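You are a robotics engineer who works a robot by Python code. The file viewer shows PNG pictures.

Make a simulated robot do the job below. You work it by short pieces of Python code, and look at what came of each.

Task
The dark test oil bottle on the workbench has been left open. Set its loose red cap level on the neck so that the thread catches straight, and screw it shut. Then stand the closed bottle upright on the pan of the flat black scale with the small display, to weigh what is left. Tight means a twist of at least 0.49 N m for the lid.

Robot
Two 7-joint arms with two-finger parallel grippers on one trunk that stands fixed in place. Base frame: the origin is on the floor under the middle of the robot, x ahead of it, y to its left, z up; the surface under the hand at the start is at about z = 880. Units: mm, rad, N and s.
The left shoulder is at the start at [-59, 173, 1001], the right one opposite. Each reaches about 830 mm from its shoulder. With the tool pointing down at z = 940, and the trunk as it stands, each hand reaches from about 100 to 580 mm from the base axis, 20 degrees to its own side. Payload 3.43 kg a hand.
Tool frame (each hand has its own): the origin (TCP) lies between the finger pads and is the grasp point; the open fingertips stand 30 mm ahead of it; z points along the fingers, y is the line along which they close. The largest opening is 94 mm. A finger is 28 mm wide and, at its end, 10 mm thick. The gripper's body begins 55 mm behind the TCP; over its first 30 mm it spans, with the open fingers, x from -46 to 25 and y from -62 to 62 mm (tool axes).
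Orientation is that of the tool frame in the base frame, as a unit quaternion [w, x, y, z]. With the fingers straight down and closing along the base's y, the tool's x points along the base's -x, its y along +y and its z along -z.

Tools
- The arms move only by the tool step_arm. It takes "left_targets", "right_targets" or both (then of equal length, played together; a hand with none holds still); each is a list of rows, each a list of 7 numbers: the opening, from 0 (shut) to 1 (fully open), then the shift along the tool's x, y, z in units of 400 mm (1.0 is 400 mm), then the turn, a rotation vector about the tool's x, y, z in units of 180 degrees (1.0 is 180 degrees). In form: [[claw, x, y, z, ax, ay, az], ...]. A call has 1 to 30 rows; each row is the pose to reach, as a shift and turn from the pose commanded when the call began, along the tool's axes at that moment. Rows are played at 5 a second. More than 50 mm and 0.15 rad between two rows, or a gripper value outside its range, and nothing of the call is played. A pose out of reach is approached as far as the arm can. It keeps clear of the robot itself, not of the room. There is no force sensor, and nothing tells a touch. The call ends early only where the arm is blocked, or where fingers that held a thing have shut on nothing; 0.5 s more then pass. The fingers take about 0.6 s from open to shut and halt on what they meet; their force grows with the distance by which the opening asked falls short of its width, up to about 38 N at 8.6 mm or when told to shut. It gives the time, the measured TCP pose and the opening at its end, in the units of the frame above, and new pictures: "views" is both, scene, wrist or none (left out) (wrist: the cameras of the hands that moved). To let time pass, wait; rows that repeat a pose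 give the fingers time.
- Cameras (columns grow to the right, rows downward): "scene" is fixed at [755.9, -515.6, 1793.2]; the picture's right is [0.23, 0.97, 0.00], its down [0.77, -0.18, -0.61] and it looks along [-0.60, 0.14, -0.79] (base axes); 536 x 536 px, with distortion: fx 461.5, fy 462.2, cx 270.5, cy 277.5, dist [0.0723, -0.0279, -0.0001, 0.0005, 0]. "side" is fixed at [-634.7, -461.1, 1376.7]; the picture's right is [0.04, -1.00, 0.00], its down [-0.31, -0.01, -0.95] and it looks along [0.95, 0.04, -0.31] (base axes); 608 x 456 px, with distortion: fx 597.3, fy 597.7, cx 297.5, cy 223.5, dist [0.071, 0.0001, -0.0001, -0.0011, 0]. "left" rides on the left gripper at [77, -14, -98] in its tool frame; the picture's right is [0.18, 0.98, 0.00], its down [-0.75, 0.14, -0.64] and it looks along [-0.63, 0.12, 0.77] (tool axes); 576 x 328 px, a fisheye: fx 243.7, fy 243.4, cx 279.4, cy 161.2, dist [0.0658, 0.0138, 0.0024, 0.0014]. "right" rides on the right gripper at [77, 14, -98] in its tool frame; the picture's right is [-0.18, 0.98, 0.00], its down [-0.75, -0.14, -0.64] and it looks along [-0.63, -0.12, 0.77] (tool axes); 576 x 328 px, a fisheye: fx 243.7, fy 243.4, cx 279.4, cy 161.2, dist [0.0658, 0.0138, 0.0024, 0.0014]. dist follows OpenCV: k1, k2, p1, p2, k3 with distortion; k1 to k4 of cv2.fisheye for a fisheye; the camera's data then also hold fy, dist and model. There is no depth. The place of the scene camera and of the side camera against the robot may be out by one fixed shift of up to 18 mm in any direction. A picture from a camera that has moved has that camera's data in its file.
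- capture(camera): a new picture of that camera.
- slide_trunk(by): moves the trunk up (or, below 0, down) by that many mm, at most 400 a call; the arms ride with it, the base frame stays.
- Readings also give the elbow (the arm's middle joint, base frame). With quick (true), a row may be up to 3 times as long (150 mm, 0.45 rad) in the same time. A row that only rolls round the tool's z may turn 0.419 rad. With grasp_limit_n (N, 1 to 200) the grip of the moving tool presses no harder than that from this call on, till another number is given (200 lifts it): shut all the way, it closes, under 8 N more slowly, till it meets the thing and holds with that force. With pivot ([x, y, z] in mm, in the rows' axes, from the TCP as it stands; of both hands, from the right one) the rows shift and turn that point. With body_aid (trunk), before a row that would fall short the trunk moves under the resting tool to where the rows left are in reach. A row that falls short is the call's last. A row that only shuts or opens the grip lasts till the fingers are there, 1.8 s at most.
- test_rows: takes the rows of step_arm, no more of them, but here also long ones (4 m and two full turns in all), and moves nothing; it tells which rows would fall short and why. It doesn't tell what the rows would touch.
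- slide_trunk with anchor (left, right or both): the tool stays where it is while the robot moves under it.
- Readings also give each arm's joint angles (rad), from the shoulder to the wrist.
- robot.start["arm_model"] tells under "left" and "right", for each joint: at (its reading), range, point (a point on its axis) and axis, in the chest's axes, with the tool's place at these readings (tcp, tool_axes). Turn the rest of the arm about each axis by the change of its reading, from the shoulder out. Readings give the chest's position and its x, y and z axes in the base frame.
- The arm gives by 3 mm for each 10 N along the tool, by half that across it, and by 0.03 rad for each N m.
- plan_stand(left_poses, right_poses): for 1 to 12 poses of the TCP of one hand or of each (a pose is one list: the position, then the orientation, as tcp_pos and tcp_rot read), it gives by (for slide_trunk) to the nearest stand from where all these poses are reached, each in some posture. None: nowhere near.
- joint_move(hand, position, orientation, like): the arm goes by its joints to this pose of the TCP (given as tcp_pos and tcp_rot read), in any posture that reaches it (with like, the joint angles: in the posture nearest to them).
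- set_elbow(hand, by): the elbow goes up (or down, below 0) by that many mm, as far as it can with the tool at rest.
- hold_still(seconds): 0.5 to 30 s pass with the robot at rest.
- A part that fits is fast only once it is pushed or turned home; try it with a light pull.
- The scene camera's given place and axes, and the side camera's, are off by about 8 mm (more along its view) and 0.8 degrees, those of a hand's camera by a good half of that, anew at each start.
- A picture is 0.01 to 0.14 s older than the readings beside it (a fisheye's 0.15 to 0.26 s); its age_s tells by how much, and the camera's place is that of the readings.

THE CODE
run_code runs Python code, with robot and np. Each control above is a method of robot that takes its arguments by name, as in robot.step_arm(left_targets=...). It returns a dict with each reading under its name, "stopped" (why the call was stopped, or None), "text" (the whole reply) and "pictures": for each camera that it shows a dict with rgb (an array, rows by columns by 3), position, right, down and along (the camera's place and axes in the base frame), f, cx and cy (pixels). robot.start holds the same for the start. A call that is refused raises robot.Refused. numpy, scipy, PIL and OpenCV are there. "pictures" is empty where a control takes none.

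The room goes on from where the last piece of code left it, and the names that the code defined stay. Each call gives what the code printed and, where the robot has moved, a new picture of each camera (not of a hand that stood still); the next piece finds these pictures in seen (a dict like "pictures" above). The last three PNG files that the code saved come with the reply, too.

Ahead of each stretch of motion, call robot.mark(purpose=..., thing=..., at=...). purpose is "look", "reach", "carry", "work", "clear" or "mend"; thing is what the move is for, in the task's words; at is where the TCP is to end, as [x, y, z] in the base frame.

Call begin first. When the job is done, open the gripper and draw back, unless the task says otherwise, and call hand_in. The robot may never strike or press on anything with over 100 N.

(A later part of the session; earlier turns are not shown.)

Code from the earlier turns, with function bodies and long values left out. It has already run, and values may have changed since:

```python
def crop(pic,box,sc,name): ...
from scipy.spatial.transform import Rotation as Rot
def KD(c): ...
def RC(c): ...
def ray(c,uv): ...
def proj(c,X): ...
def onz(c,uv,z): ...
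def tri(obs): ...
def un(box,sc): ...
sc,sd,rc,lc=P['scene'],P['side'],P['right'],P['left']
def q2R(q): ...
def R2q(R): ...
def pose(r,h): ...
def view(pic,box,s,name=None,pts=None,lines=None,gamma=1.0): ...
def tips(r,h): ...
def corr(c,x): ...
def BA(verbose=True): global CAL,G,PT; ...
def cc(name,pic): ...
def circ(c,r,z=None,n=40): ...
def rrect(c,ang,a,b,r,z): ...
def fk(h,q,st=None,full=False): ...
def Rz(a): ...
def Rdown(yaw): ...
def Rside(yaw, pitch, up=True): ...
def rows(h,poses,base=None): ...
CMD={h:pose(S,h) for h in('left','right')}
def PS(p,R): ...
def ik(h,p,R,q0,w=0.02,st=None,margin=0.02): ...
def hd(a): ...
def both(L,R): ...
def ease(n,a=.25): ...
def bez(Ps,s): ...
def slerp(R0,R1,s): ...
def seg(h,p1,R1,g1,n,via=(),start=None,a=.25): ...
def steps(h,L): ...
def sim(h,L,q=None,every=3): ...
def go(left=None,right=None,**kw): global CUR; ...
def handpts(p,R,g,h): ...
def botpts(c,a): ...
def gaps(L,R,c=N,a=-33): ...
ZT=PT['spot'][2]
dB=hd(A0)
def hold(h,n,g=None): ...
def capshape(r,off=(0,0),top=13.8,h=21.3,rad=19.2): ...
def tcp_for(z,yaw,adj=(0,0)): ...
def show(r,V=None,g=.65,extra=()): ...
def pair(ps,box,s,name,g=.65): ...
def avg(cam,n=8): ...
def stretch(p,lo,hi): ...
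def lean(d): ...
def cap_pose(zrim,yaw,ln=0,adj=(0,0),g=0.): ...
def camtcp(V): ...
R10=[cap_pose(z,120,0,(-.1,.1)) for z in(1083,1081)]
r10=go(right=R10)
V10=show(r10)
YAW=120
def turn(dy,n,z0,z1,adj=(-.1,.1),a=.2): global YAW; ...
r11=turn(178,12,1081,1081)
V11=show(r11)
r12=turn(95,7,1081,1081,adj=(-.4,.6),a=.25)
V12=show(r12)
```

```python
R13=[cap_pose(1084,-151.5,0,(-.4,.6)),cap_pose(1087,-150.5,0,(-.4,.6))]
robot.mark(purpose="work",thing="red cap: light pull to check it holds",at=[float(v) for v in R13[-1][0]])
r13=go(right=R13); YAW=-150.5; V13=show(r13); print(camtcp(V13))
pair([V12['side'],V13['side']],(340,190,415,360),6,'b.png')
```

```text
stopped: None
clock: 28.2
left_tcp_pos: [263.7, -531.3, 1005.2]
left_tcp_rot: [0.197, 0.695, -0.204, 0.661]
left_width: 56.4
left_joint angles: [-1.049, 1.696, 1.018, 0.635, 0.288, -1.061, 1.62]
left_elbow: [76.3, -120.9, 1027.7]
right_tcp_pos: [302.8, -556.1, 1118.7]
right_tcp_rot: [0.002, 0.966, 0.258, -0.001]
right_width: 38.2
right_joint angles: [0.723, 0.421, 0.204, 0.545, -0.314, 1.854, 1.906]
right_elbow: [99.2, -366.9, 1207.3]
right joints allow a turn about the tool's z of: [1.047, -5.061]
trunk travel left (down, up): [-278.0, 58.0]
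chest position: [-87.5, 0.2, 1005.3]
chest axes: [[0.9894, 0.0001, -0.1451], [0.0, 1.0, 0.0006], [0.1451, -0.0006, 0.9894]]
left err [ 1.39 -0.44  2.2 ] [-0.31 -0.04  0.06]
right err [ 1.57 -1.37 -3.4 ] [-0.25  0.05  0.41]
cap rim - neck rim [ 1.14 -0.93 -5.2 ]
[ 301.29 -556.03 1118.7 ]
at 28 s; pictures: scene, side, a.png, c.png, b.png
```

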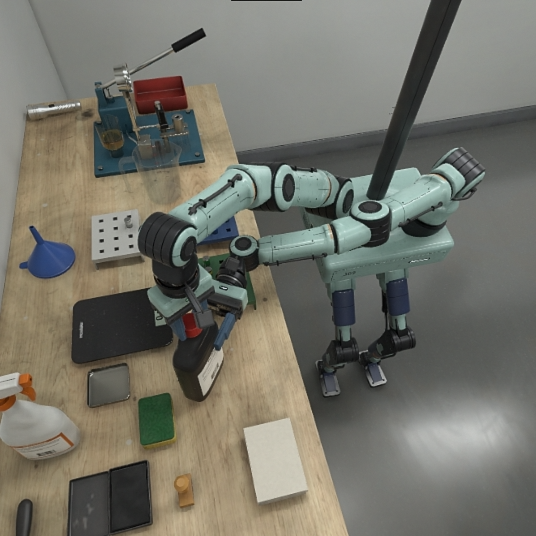

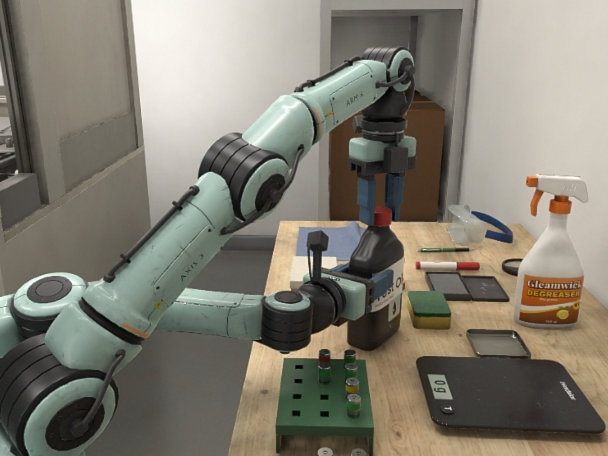

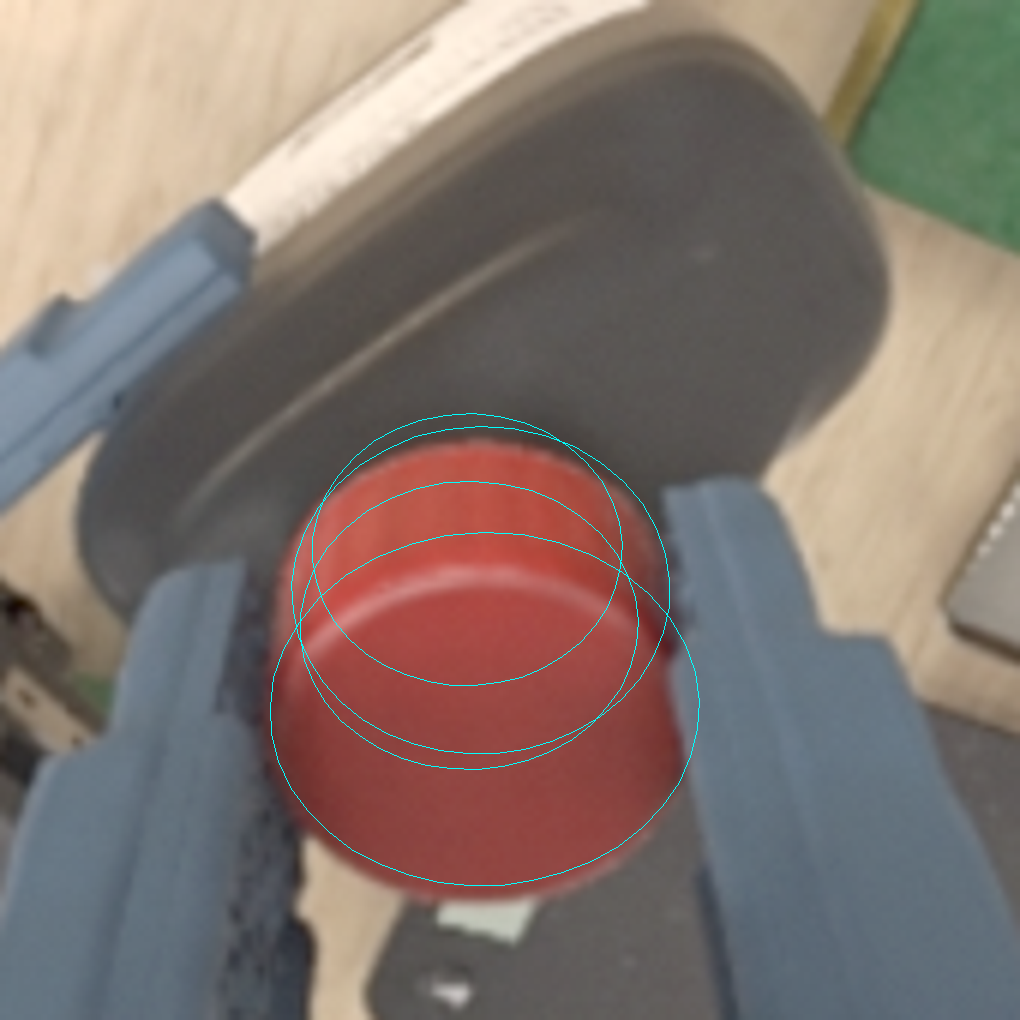

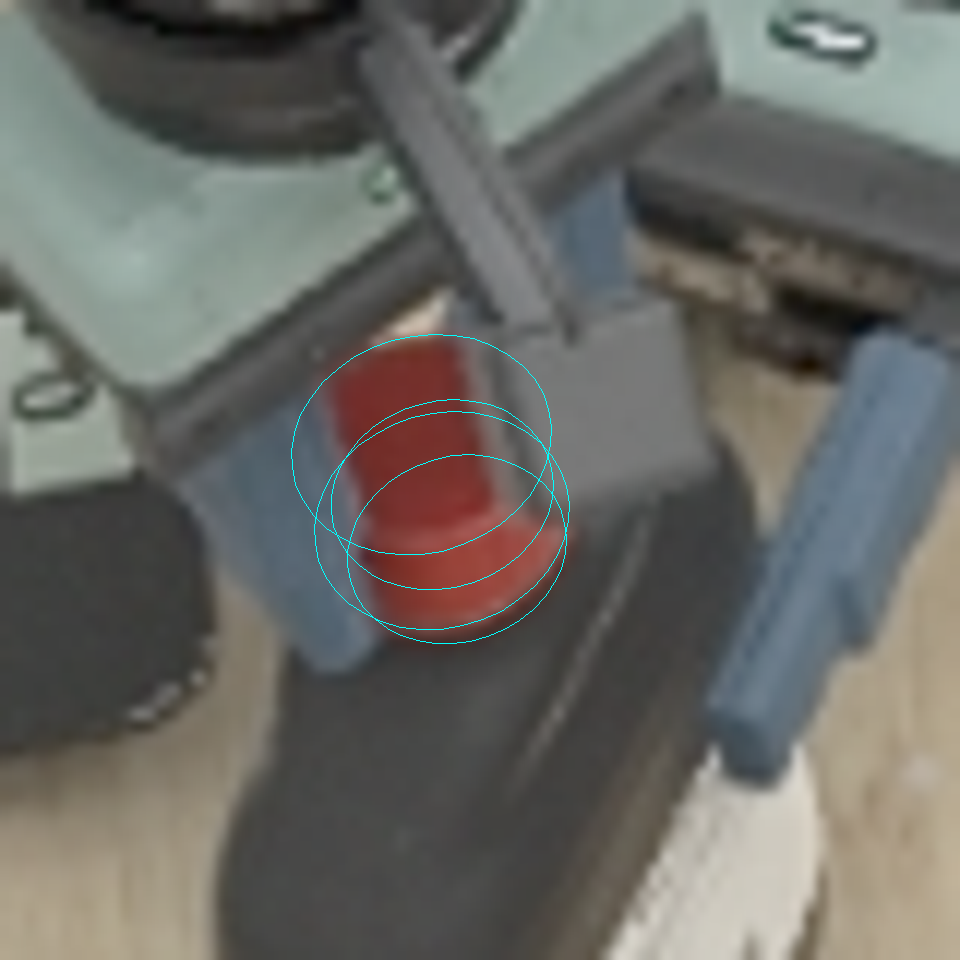

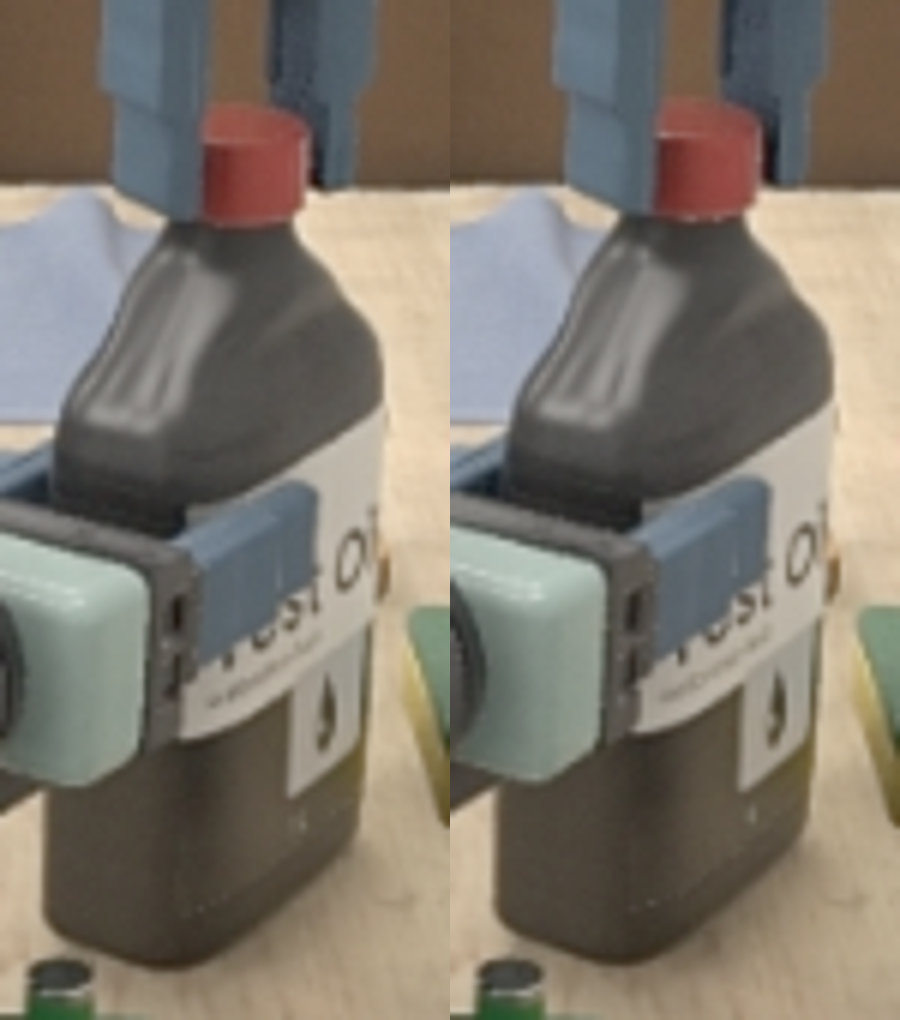

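```python
prof=[(880,58,28),(1022,58,28),(1035,52,28),(1050,38,26),(1062,29,23),(1072,18,18),(1082,19.3,19.3),(1104,19.3,19.3)]
def botpts(c,a,dz=0):
    out=[]; t=np.linspace(0,2*np.pi,60); pr=np.array(prof)
    for z in list(np.arange(880,1104,4))+[1104]:
        A_,B_=np.interp(z,pr[:,0],pr[:,1]),np.interp(z,pr[:,0],pr[:,2]); e=2/np.interp(z,[1030,1072],[5,2])
        p=np.c_[A_*np.sign(np.cos(t))*abs(np.cos(t))**e,B_*np.sign(np.sin(t))*abs(np.sin(t))**e,np.full(60,z+dz)]
        out.append(p@Rz(a).T+[c[0],c[1],0])
    return np.vstack(out)
_hp=handpts
def handpts(p,R,g,h): return np.vstack([_hp(p,R,g,h),np.array(p)+np.array([[x,y,z] for x in(-46,-35) for y in(-9,0,9) for z in(-55,-70,-85,-100)],float)@R.T])
def sm(t,a,b,k=.3):
    x=np.clip((t-a)/(b-a),0,1); return float(np.interp(x,np.linspace(0,1,201),np.r_[0,ease(200,k)]))
BC=np.array([301.2,-555.4,0]); PG=48; BG=29; ZG=1010
pG=BC-BG*dB+[0,0,ZG]; RG=Rside(-33,PG,False)
n=22; p0=cap_pose(1082,-150.5,0,(-.4,.6))[0]
RR=[(p0,Rdown(-150.5),0.),(p0,Rdown(-150.5),.92)]
for t in np.arange(1,n+1)/n:
    roll=sm(t,0,.8,.15); pit=sm(t,.35,.97); w=sm(t,.35,1)
    R=Rside(-33,90-(90-PG)*pit,False)@Rot.from_rotvec([0,0,np.radians(117.5)*(1-roll)]).as_matrix()
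    RR.append((bez([p0,BC-48*dB+[0,0,1080],pG],w),R,.92))
LE=np.array([290,-170,1090.]); RE=Rside(-45,20)
pl0,Rl0=CMD['left']
LL=[(pl0,Rl0,0.),(pl0,Rl0,0.),(pl0,Rl0,1.),(pl0,Rl0,1.)]
for s in ease(n-2,.25):
    LL.append((bez([pl0,pl0-100*dB+[0,0,10],[205,-450,1025],[240,-300,1050],LE],s),slerp(Rl0,Rside(-52,12),sm(s,.08,1)),1.))
print(len(LL),len(RR),steps('left',LL),steps('right',RR)); gaps(LL,RR,BC,-33)
print('lowest left',min(handpts(*l,'left')[:,2].min() for l in LL))
print(both(LL,RR)); sim('left',LL,every=4); qg=sim('right',RR,every=4)
SC=np.array([131,-730,0.]); ZS=PT['d1'][2]; print(ZS,ZT)
for a in(-33,-45,-60):
    pS=SC-BG*hd(a)+[0,0,ZG+ZS-ZT]; T=seg('right',pS,Rside(a,PG,False),0,6,start=RR[-1]); print(a); sim('right',T,q=qg,every=3)
    print(both(LL+[LL[-1]]*6,RR+T))
```

```text
24 24 (np.float64(33.69691527803872), 0.03113839469349732) (np.float64(11.015108475383292), 0.1477132409708198)
hand-hand [71, 68, 68, 66, 68, 74, 74, 69, 69, 71, 69, 70, 76, 92, 101, 83, 67, 82, 115, 145, 169, 191, 207, 213]
left-bottle [5, 5, 18, 18, 19, 19, 19, 20, 25, 33, 42, 52, 63, 74, 88, 106, 128, 154, 183, 214, 242, 265, 280, 285]
right-bottle [1, 25, 25, 25, 25, 25, 25, 25, 25, 25, 23, 20, 16, 12, 12, 12, 12, 14, 15, 10, 11, 12, 12, 12]
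lowest left 959.9415189946516
every row is in reach
0 [ 262. -531. 1003.] z [ 0.84 -0.54 -0.05] q [-1.05  1.7   1.02  0.63  0.29 -1.06  1.62] 0.0 el [  77. -120. 1024.] wr [  91. -419. 1014.]
4 [ 259. -529. 1003.] z [ 0.84 -0.54 -0.05] q [-1.04  1.69  1.02  0.67  0.29 -1.09  1.63] 0.0 el [  82. -118. 1026.] wr [  87. -417. 1014.]
8 [ 219. -491. 1012.] z [ 0.83 -0.56 -0.06] q [-0.9   1.57  1.02  1.14  0.29 -1.35  1.68] 0.0 el [ 127.  -88. 1050.] wr [  49. -377. 1024.]
12 [ 212. -427. 1026.] z [ 0.76 -0.64 -0.11] q [-0.69  1.41  1.07  1.58  0.34 -1.43  1.68] 0.0 el [ 185.  -28. 1077.] wr [  56. -297. 1049.]
16 [ 236. -331. 1048.] z [ 0.68 -0.71 -0.16] q [-0.36  1.2   1.19  1.99  0.45 -1.34  1.65] 0.0 el [ 235.   79. 1105.] wr [  96. -185. 1081.]
20 [ 275. -212. 1078.] z [ 0.61 -0.77 -0.2 ] q [ 0.12  0.97  1.44  2.26  0.62 -1.06  1.55] 0.0 el [ 234.  232. 1130.] wr [ 150.  -55. 1120.]
23 [ 290. -170. 1090.] z [ 0.6  -0.77 -0.21] q [ 0.31  0.9   1.55  2.3   0.69 -0.94  1.5 ] 0.0 el [ 216.  283. 1135.] wr [ 167.  -12. 1133.]
0 [ 301. -555. 1117.] z [ 0.  0. -1.] q [ 0.73  0.41  0.2   0.58 -0.31  1.84  1.92] 0.0 el [  98. -365. 1211.] wr [ 301. -555. 1322.]
4 [ 301. -555. 1117.] z [ 0. -0. -1.] q [ 0.75  0.41  0.24  0.58 -0.32  1.84  1.65] 0.0 el [  97. -366. 1211.] wr [ 301. -555. 1322.]
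8 [ 301. -555. 1117.] z [ 0. -0. -1.] q [ 0.77  0.41  0.3   0.58 -0.36  1.84  1.14] 0.0 el [  96. -368. 1210.] wr [ 301. -555. 1322.]
12 [ 290. -548. 1105.] z [ 0.11 -0.07 -0.99] q [ 0.93  0.18  0.35  1.03 -0.25  1.5   0.64] 0.0 el [  44. -341. 1259.] wr [ 268. -534. 1308.]
16 [ 275. -538. 1070.] z [ 0.33 -0.21 -0.92] q [ 1.02 -0.09  0.26  1.56 -0.04  0.92 -0.02] 0.0 el [  -3. -285. 1300.] wr [ 208. -495. 1259.]
20 [ 274. -537. 1028.] z [ 0.52 -0.34 -0.79] q [ 0.92 -0.17  0.1   1.91  0.22  0.41 -0.5 ] 0.0 el [ -21. -268. 1309.] wr [ 167. -469. 1189.]
23 [ 277. -540. 1010.] z [ 0.56 -0.36 -0.74] q [ 0.82 -0.15  0.    1.98  0.39  0.27 -0.68] 0.0 el [ -21. -276. 1306.] wr [ 162. -465. 1162.]
896.2611458677366 878.2866677660289
-33
0 [ 260. -557. 1012.] z [ 0.56 -0.36 -0.74] q [ 0.78 -0.15 -0.11  1.96  0.51  0.31 -0.84] 0.0 el [ -24. -279. 1306.] wr [ 145. -482. 1164.]
3 [ 157. -663. 1023.] z [ 0.56 -0.36 -0.74] q [ 0.9  -0.01 -0.45  1.71  0.92  0.71 -1.39] 0.0 el [  -9. -315. 1288.] wr [  42. -588. 1175.]
5 [ 107. -714. 1028.] z [ 0.56 -0.36 -0.74] q [ 1.05  0.14 -0.53  1.5   1.04  0.94 -1.48] 0.0 el [   3. -352. 1264.] wr [  -8. -639. 1180.]
every row is in reach
-45
0 [ 261. -556. 1012.] z [ 0.55 -0.38 -0.74] q [ 0.8  -0.15 -0.08  1.97  0.47  0.29 -0.78] 0.0 el [ -24. -278. 1306.] wr [ 147. -479. 1164.]
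3 [ 160. -659. 1023.] z [ 0.5  -0.44 -0.74] q [ 0.87 -0.06 -0.4   1.78  0.82  0.54 -1.18] 0.0 el [ -16. -303. 1295.] wr [  57. -568. 1175.]
5 [ 110. -709. 1028.] z [ 0.47 -0.47 -0.74] q [ 0.98  0.06 -0.49  1.62  0.94  0.69 -1.26] 0.0 el [  -3. -330. 1279.] wr [  13. -612. 1180.]
every row is in reach
-60
0 [ 261. -556. 1012.] z [ 0.54 -0.39 -0.74] q [ 0.83 -0.15 -0.04  1.97  0.41  0.28 -0.7 ] 0.0 el [ -23. -276. 1306.] wr [ 150. -476. 1164.]
3 [ 164. -656. 1023.] z [ 0.41 -0.53 -0.74] q [ 0.93 -0.09 -0.25  1.83  0.55  0.37 -0.76] 0.0 el [ -18. -293. 1300.] wr [  79. -548. 1175.]
5 [ 116. -705. 1028.] z [ 0.33 -0.58 -0.74] q [ 1.   -0.01 -0.33  1.7   0.6   0.43 -0.75] 0.0 el [  -9. -313. 1290.] wr [  48. -586. 1180.]
every row is in reach
at 28 s; pictures: scene, side
```

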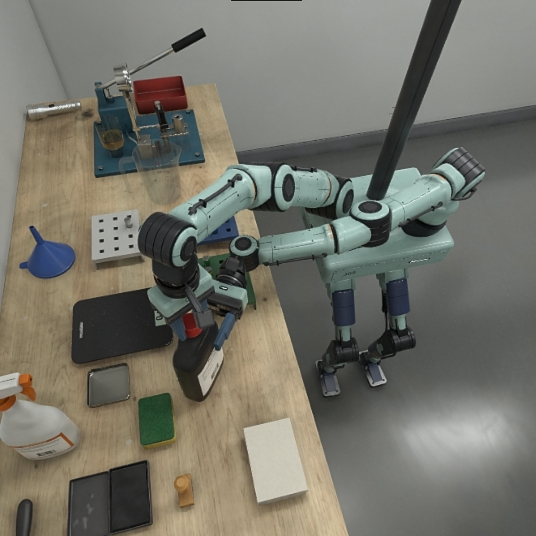

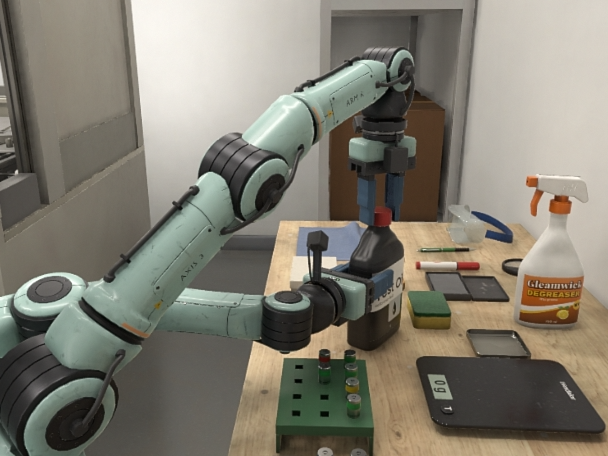

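```python
def boxgap(pz,Bp):
    p,R,g=pz; Y=(Bp-p)@R; w=47*g; out=[]
    for lo,hi in[([-25,-62,-115],[25,62,-55]),([-46,-20,-105],[0,20,-55]),([-14,w,-55],[14,w+15,30]),([-14,-w-15,-55],[14,-w,30]),([25,-10,-130],[100,35,-82])]:
        out.append(np.linalg.norm(np.maximum(0,np.maximum(np.array(lo)-Y,Y-np.array(hi))),axis=1).min())
    return np.array(out)
BG=32; ZG=1010; pG=BC-BG*dB+[0,0,ZG]
RR=[(p0,Rdown(-150.5),0.),(p0,Rdown(-150.5),.95)]
for t in np.arange(1,n+1)/n:
    roll=sm(t,0,.8,.15); pit=sm(t,.35,.97); w=sm(t,.4,1)
    R=Rside(-33,90-(90-PG)*pit,False)@Rot.from_rotvec([0,0,np.radians(117.5)*(1-roll)]).as_matrix()
    RR.append((bez([p0,BC-48*dB+[0,0,1078],pG],w),R,.95))
LE=np.array([265,-225,1075.])
LL=[(pl0,Rl0,0.),(pl0,Rl0,0.),(pl0,Rl0,1.),(pl0,Rl0,1.)]
for s in ease(n-2,.25):
    LL.append((bez([pl0,pl0-100*dB+[0,0,10],[205,-450,1025],[232,-330,1045],LE],s),slerp(Rl0,Rside(-52,12),sm(s,.08,1)),1.))
Bp=botpts(BC,-33); gp=np.array([boxgap(z,Bp) for z in RR]); print(gp[1:].min(0),gp[-1]); gaps(LL,RR,BC,-33)
print(steps('left',LL),steps('right',RR)); t=both(LL,RR); print(t)
assert t.startswith('every') and gp[1:].min()>11 and steps('right',RR)[1]<.15
robot.mark(purpose="reach",thing="closed test oil bottle by its body (the left hand lets go and draws back)",at=[float(v) for v in pG])
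r14=go(LL,RR)
```

```text
[20.38 13.83 15.36 14.83 56.63] [20.38 15.52 16.65 16.65 56.63]
hand-hand [71, 67, 67, 65, 67, 74, 74, 69, 68, 71, 71, 75, 79, 90, 106, 87, 67, 60, 78, 104, 121, 136, 147, 152]
left-bottle [5, 5, 18, 18, 19, 19, 19, 20, 26, 33, 42, 51, 61, 70, 81, 94, 111, 130, 152, 176, 198, 215, 227, 230]
right-bottle [1, 26, 26, 26, 26, 27, 27, 27, 27, 27, 26, 25, 22, 18, 15, 15, 14, 15, 16, 13, 14, 15, 15, 15]
(np.float64(26.83874479069987), 0.03113839469349732) (np.float64(11.787573548173103), 0.1477132409708198)
every row is in reach
stopped: None
clock: 33.9
left_tcp_pos: [266.2, -223.9, 1074.3]
left_tcp_rot: [0.278, 0.697, -0.34, 0.567]
left_width: 94.2
left_joint angles: [0.068, 0.979, 1.403, 2.246, 0.602, -1.077, 1.574]
left_elbow: [237.9, 218.1, 1127.9]
right_tcp_pos: [274.5, -537.7, 1010.6]
right_tcp_rot: [0.344, 0.265, 0.895, -0.101]
right_width: 89.3
right_joint angles: [0.915, -0.152, 0.08, 1.993, 0.464, 0.272, -0.749]
right_elbow: [-21.0, -272.0, 1308.6]
left joints allow a turn about the tool's z of: [6.283, -2.443]
right joints allow a turn about the tool's z of: [4.363, -3.665]
trunk travel left (down, up): [-278.0, 58.0]
chest position: [-87.6, 0.7, 1005.8]
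chest axes: [[0.9895, 0.0, -0.1444], [0.0, 1.0, 0.0001], [0.1444, -0.0001, 0.9895]]
left err [ 1.2  1.1 -0.7] [-0.31 -0.1  -0.1 ]
right err [0.14 0.27 0.6 ] [ 0.06 -0.07  0.05]
at 34 s; pictures: scene, right, left, side
```

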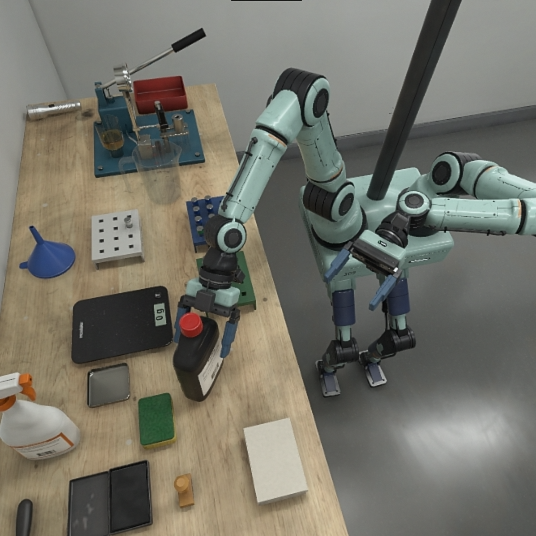

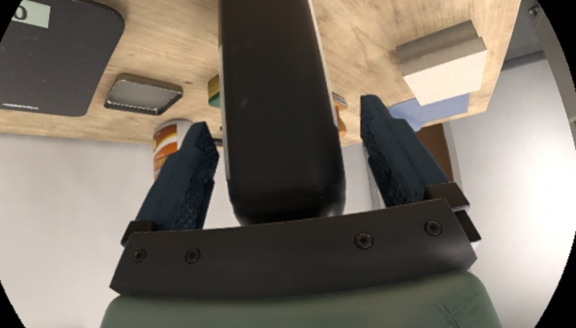

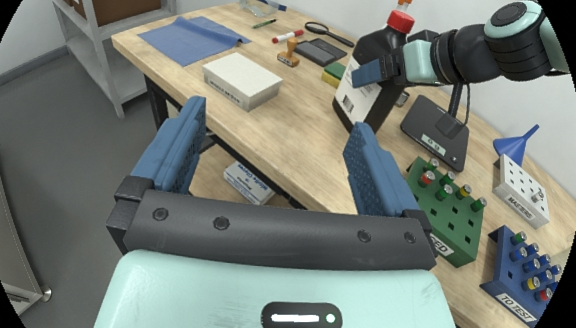

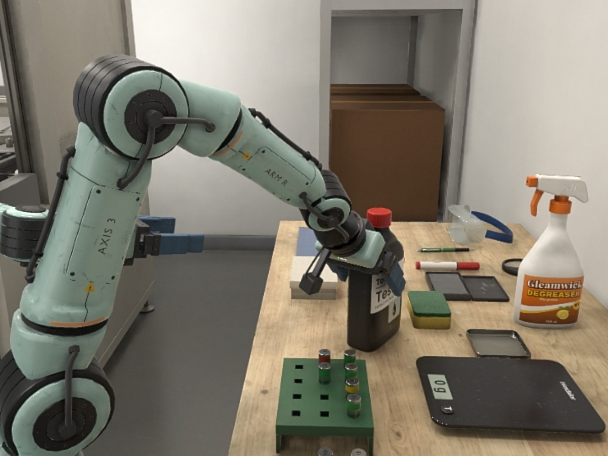

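```python
V14=dict(seen)
c=cc('side',V14['side']); view(c,(350,195,410,245),14,'a.png',lines=[proj(c,circ(BC,19.2,z)) for z in(1082.5,1104)],gamma=.7)
SC=np.array([131,-733,0.]); AS=-45; RSd=Rside(AS,PG,False)
pS=SC-BG*hd(AS)+[0,0,ZG+ZS-ZT]
pH=pS+[0,0,10]
T=[(bez([pG,pG+[0,0,62],pG+[-25,-25,62],pH+[20,20,30],pH+[0,0,30],pH],s),slerp(RG,RSd,sm(s,.15,.9)),0.) for s in ease(20,.25)]
for p,R,g in T[::2]: print(np.round(p-pG))
t=robot.test_rows(right_targets=rows('right',T))['text']; print(t,steps('right',T)); assert t.startswith('every')
robot.mark(purpose="reach",thing="closed test oil bottle",at=[float(v) for v in pG])
r15=go(right=hold('right',1,.72)+hold('right',1,0.),grasp_limit_n=35)
assert 50<r15['right_width']<62
V15={k:robot.capture(camera=k)['pictures'][k] for k in('right','side')}
robot.mark(purpose="carry",thing="closed test oil bottle to the scale's pan",at=[float(v) for v in pS])
r16=go(right=T)
```

```text
[-0. -0.  3.]
[-2. -2. 21.]
[-13. -13.  41.]
[-36. -37.  52.]
[-67. -70.  57.]
[-102. -106.   57.]
[-133. -138.   54.]
[-154. -160.   48.]
[-164. -171.   38.]
[-166. -172.   29.]
every row is in reach (np.float64(24.86350555634806), 0.021820198140951406)
stopped: None
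clock: 35.2
left_tcp_pos: [266.2, -224.1, 1074.4]
left_tcp_rot: [0.278, 0.697, -0.34, 0.567]
left_width: 94.2
left_joint angles: [0.066, 0.979, 1.403, 2.244, 0.602, -1.079, 1.574]
left_elbow: [237.9, 218.1, 1127.9]
right_tcp_pos: [274.3, -537.9, 1010.6]
right_tcp_rot: [0.344, 0.265, 0.895, -0.1]
right_width: 60.6
right_joint angles: [0.911, -0.152, 0.075, 1.993, 0.471, 0.272, -0.756]
right_elbow: [-21.0, -272.0, 1308.6]
right joints allow a turn about the tool's z of: [4.363, -3.665]
trunk travel left (down, up): [-278.0, 58.0]
chest position: [-88.4, -0.5, 1005.8]
chest axes: [[0.9895, 0.0, -0.1444], [0.0, 1.0, 0.0], [0.1444, 0.0, 0.9895]]
left err [ 1.2  0.9 -0.6] [-0.31 -0.1  -0.1 ]
right err [-0.06  0.07  0.6 ] [ 0.16 -0.1   0.09]
stopped: None
clock: 40.1
left_tcp_pos: [266.0, -225.4, 1075.2]
left_tcp_rot: [0.278, 0.697, -0.34, 0.567]
left_width: 94.2
left_joint angles: [0.068, 0.976, 1.407, 2.246, 0.606, -1.077, 1.574]
left_elbow: [234.6, 219.4, 1132.7]
right_tcp_pos: [110.2, -710.4, 1036.6]
right_tcp_rot: [0.332, 0.359, 0.862, -0.137]
right_width: 60.6
right_joint angles: [1.107, 0.042, -0.354, 1.6, 0.895, 0.703, -1.213]
right_elbow: [-6.3, -326.4, 1282.7]
right joints allow a turn about the tool's z of: [4.189, -1.745]
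trunk travel left (down, up): [-278.0, 58.0]
chest position: [-88.3, -1.1, 1005.7]
chest axes: [[0.9894, 0.0001, -0.145], [0.0, 1.0, 0.0007], [0.145, -0.0007, 0.9894]]
left err [ 1.  -0.4  0.2] [-0.31 -0.1  -0.1 ]
right err [ 1.83 -0.03 -1.37] [ 0.03 -0.14 -0.17]
at 40 s; pictures: scene, right, side, a.png
```

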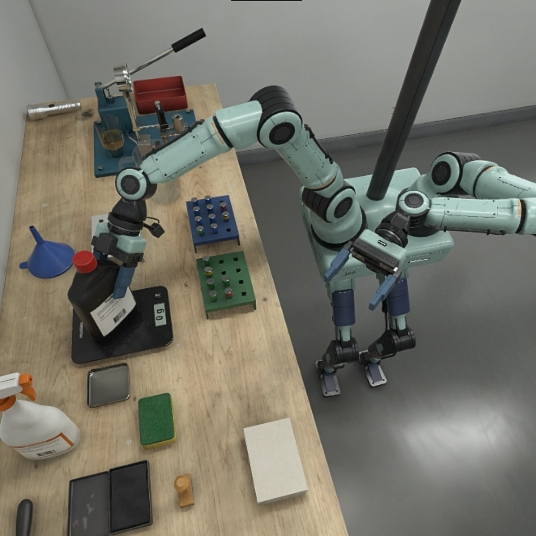

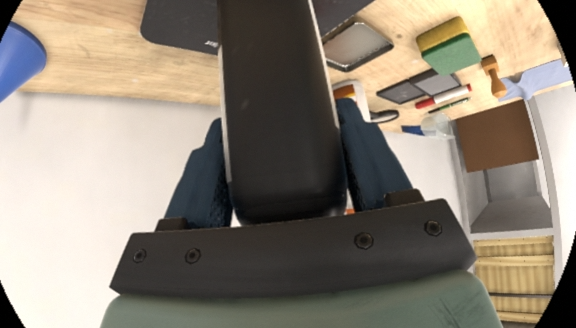

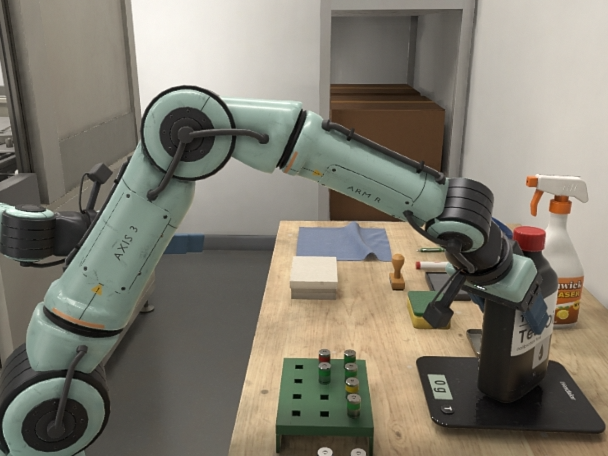

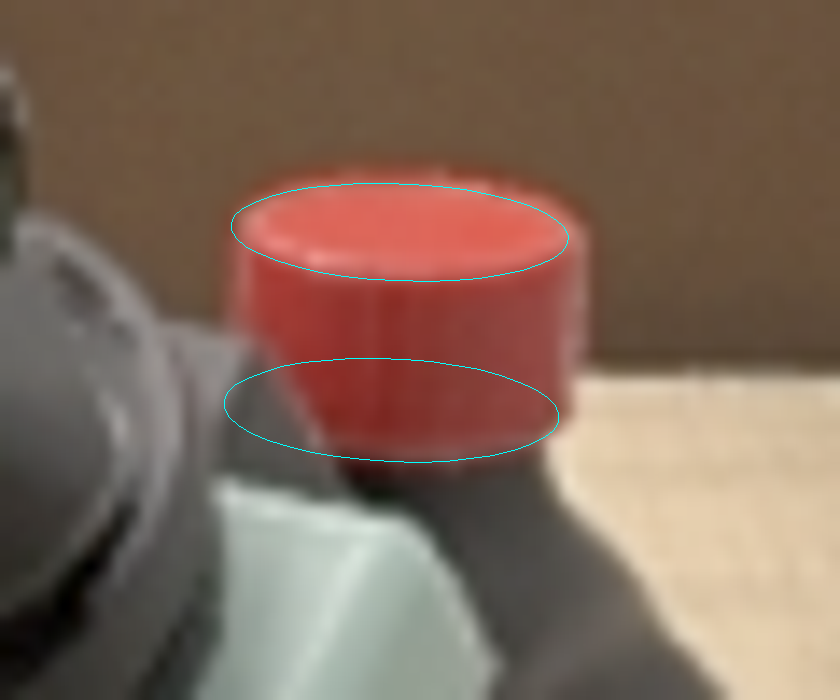

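```python
pD=pS+[0,0,-.6]
T=[(p,R,0.) for p,R,g in seg('right',pD,RSd,0,4,a=.4)]
robot.mark(purpose="carry",thing="closed test oil bottle onto the scale's pan",at=[float(v) for v in pD])
r17=go(right=T)
V17={k:robot.capture(camera=k)['pictures'][k] for k in('right','side','scene')}
view(V17['side'],(405,210,608,445),5,'a.png',gamma=.7); view(V17['scene'],(55,235,190,375),7,'b.png',gamma=.7)
pair([V15['right'],V17['right']],(190,0,390,240),3,'c.png',.5)
```

```text
stopped: None
clock: 41.3
left_tcp_pos: [266.0, -225.3, 1075.2]
left_tcp_rot: [0.278, 0.697, -0.34, 0.567]
left_width: 94.2
left_joint angles: [0.068, 0.976, 1.407, 2.246, 0.606, -1.077, 1.574]
left_elbow: [234.6, 219.4, 1132.7]
right_tcp_pos: [109.0, -709.2, 1028.4]
right_tcp_rot: [0.332, 0.359, 0.861, -0.137]
right_width: 60.6
right_joint angles: [1.11, 0.051, -0.356, 1.621, 0.93, 0.688, -1.253]
right_elbow: [-7.3, -328.4, 1280.2]
right joints allow a turn about the tool's z of: [4.189, -1.745]
trunk travel left (down, up): [-278.0, 58.0]
chest position: [-88.4, -0.9, 1005.8]
chest axes: [[0.9894, 0.0001, -0.145], [0.0, 1.0, 0.0005], [0.145, -0.0005, 0.9894]]
left err [ 1.  -0.3  0.2] [-0.31 -0.1  -0.1 ]
right err [0.63 1.17 1.03] [ 0.02 -0.18 -0.21]
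at 41 s; pictures: scene, right, side, a.png, b.png, c.png
```

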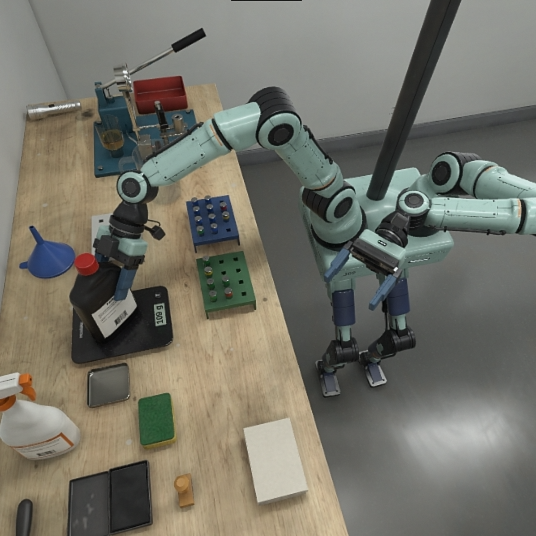

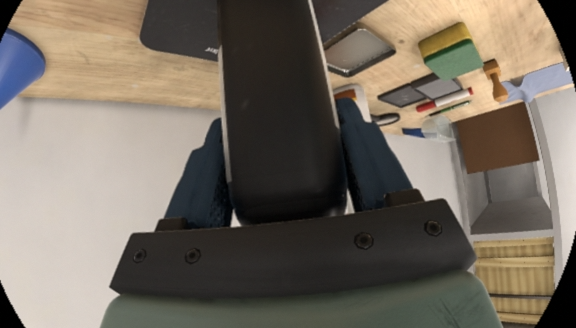

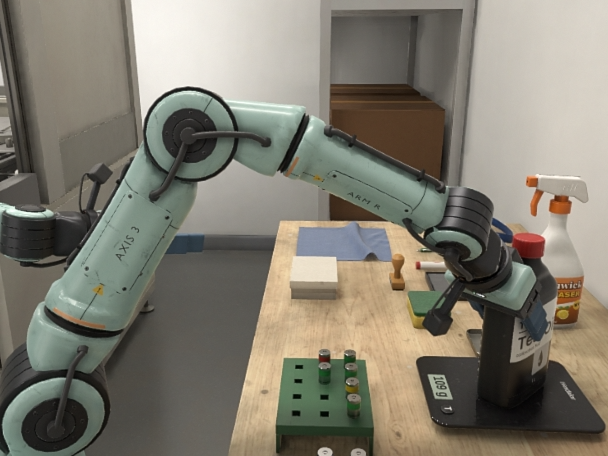

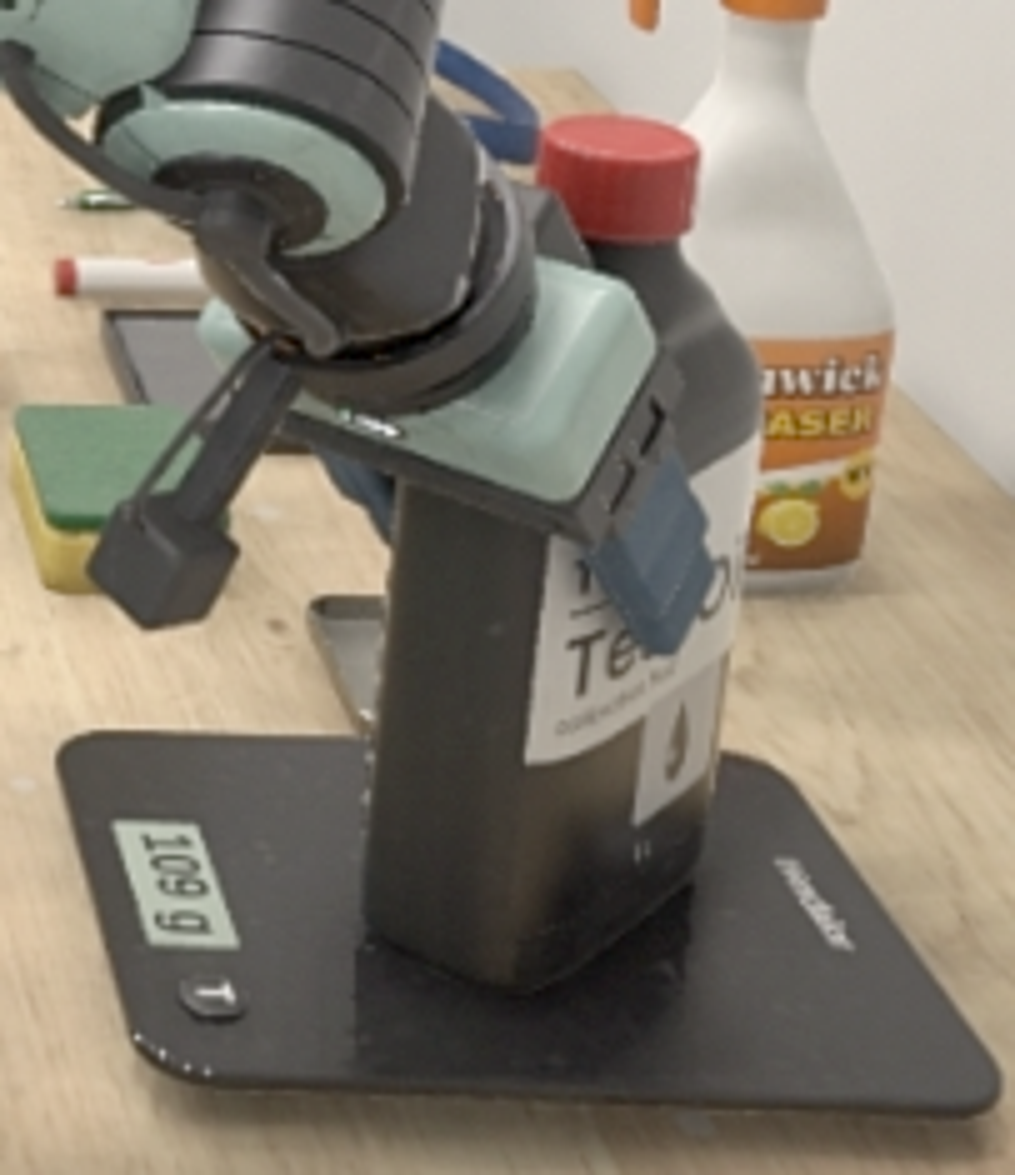

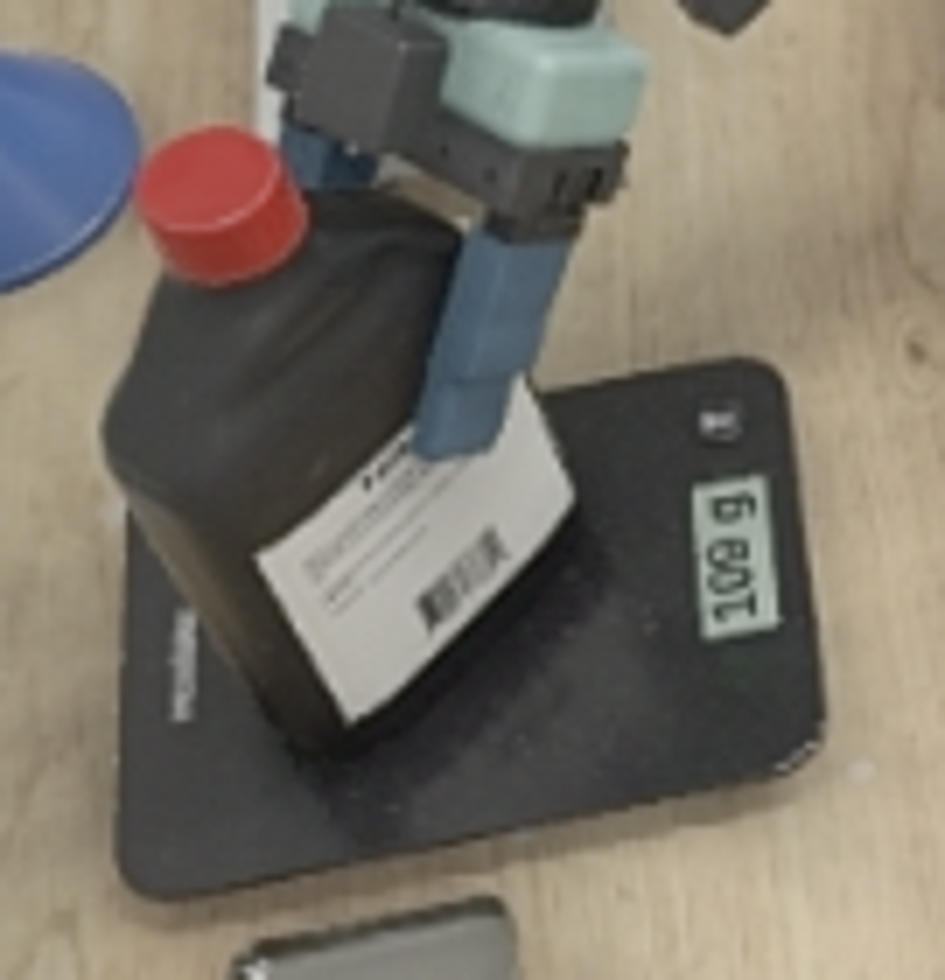

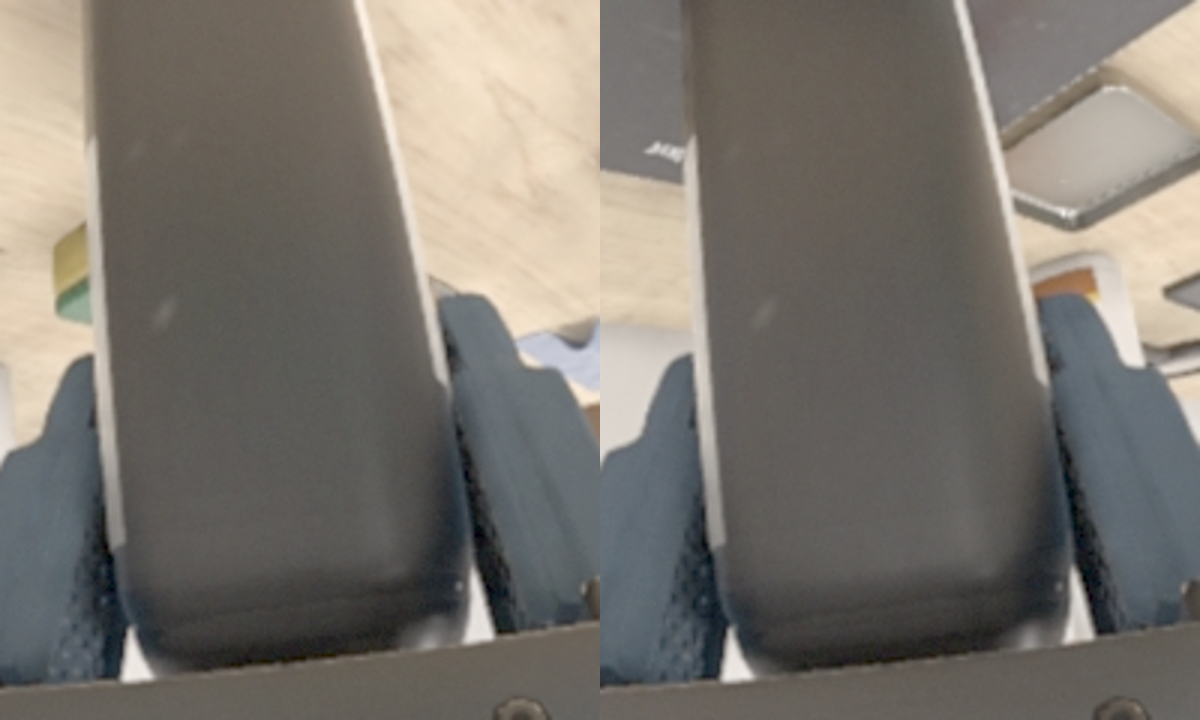

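```python
pO=pD+[0,0,-.5]; zt=RSd[:,2]; pE=pO-150*zt+[20,45,0]
T=[(pO,RSd,.75),(pO,RSd,1.)]+seg('right',pE,RSd,1.,11,via=[pO-110*zt,pO-125*zt],start=(pO,RSd,1.),a=.35)
Bp=botpts(SC,AS,ZS-ZT); gp=np.array([boxgap(z,Bp) for z in T[1:]]); print(gp.min(1))
t=robot.test_rows(right_targets=rows('right',T))['text']; print(t,steps('right',T)); assert t.startswith('every') and gp.min()>12
robot.mark(purpose="clear",thing="closed test oil bottle on the scale",at=[float(v) for v in pE])
r18=go(right=T)
V18={k:robot.capture(camera=k)['pictures'][k] for k in('right','side','scene')}
view(V18['side'],(405,210,608,445),5,'a.png',gamma=.7)
pair([sc,V18['scene']],(0,0,350,536),2,'b.png',1)
```

```text
[15.61 19.   19.06 20.21 30.59 45.04 57.94 69.06 79.38 88.93 96.12 98.85]
every row is in reach (np.float64(26.28588534991406), 2.807522457021954e-17)
stopped: None
clock: 45.6
left_tcp_pos: [266.0, -224.0, 1076.2]
left_tcp_rot: [0.278, 0.697, -0.34, 0.567]
left_width: 94.2
left_joint angles: [0.068, 0.976, 1.407, 2.246, 0.607, -1.077, 1.574]
left_elbow: [234.9, 218.6, 1128.9]
right_tcp_pos: [57.4, -593.8, 1138.5]
right_tcp_rot: [0.332, 0.356, 0.863, -0.135]
right_width: 93.7
right_joint angles: [1.232, -0.4, -0.274, 1.827, 0.66, 0.867, -1.054]
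right_elbow: [-51.5, -199.4, 1325.2]
right joints allow a turn about the tool's z of: [4.363, -3.316]
trunk travel left (down, up): [-278.0, 58.0]
chest position: [-89.7, 0.3, 1005.0]
chest axes: [[0.9894, 0.0, -0.145], [0.0, 1.0, 0.0], [0.145, 0.0, 0.9894]]
left err [1.  1.  1.2] [-0.31 -0.1  -0.1 ]
right err [-0.    0.6   0.15] [ 0.13 -0.14  0.24]
at 46 s; pictures: scene, right, side, a.png, b.png
```

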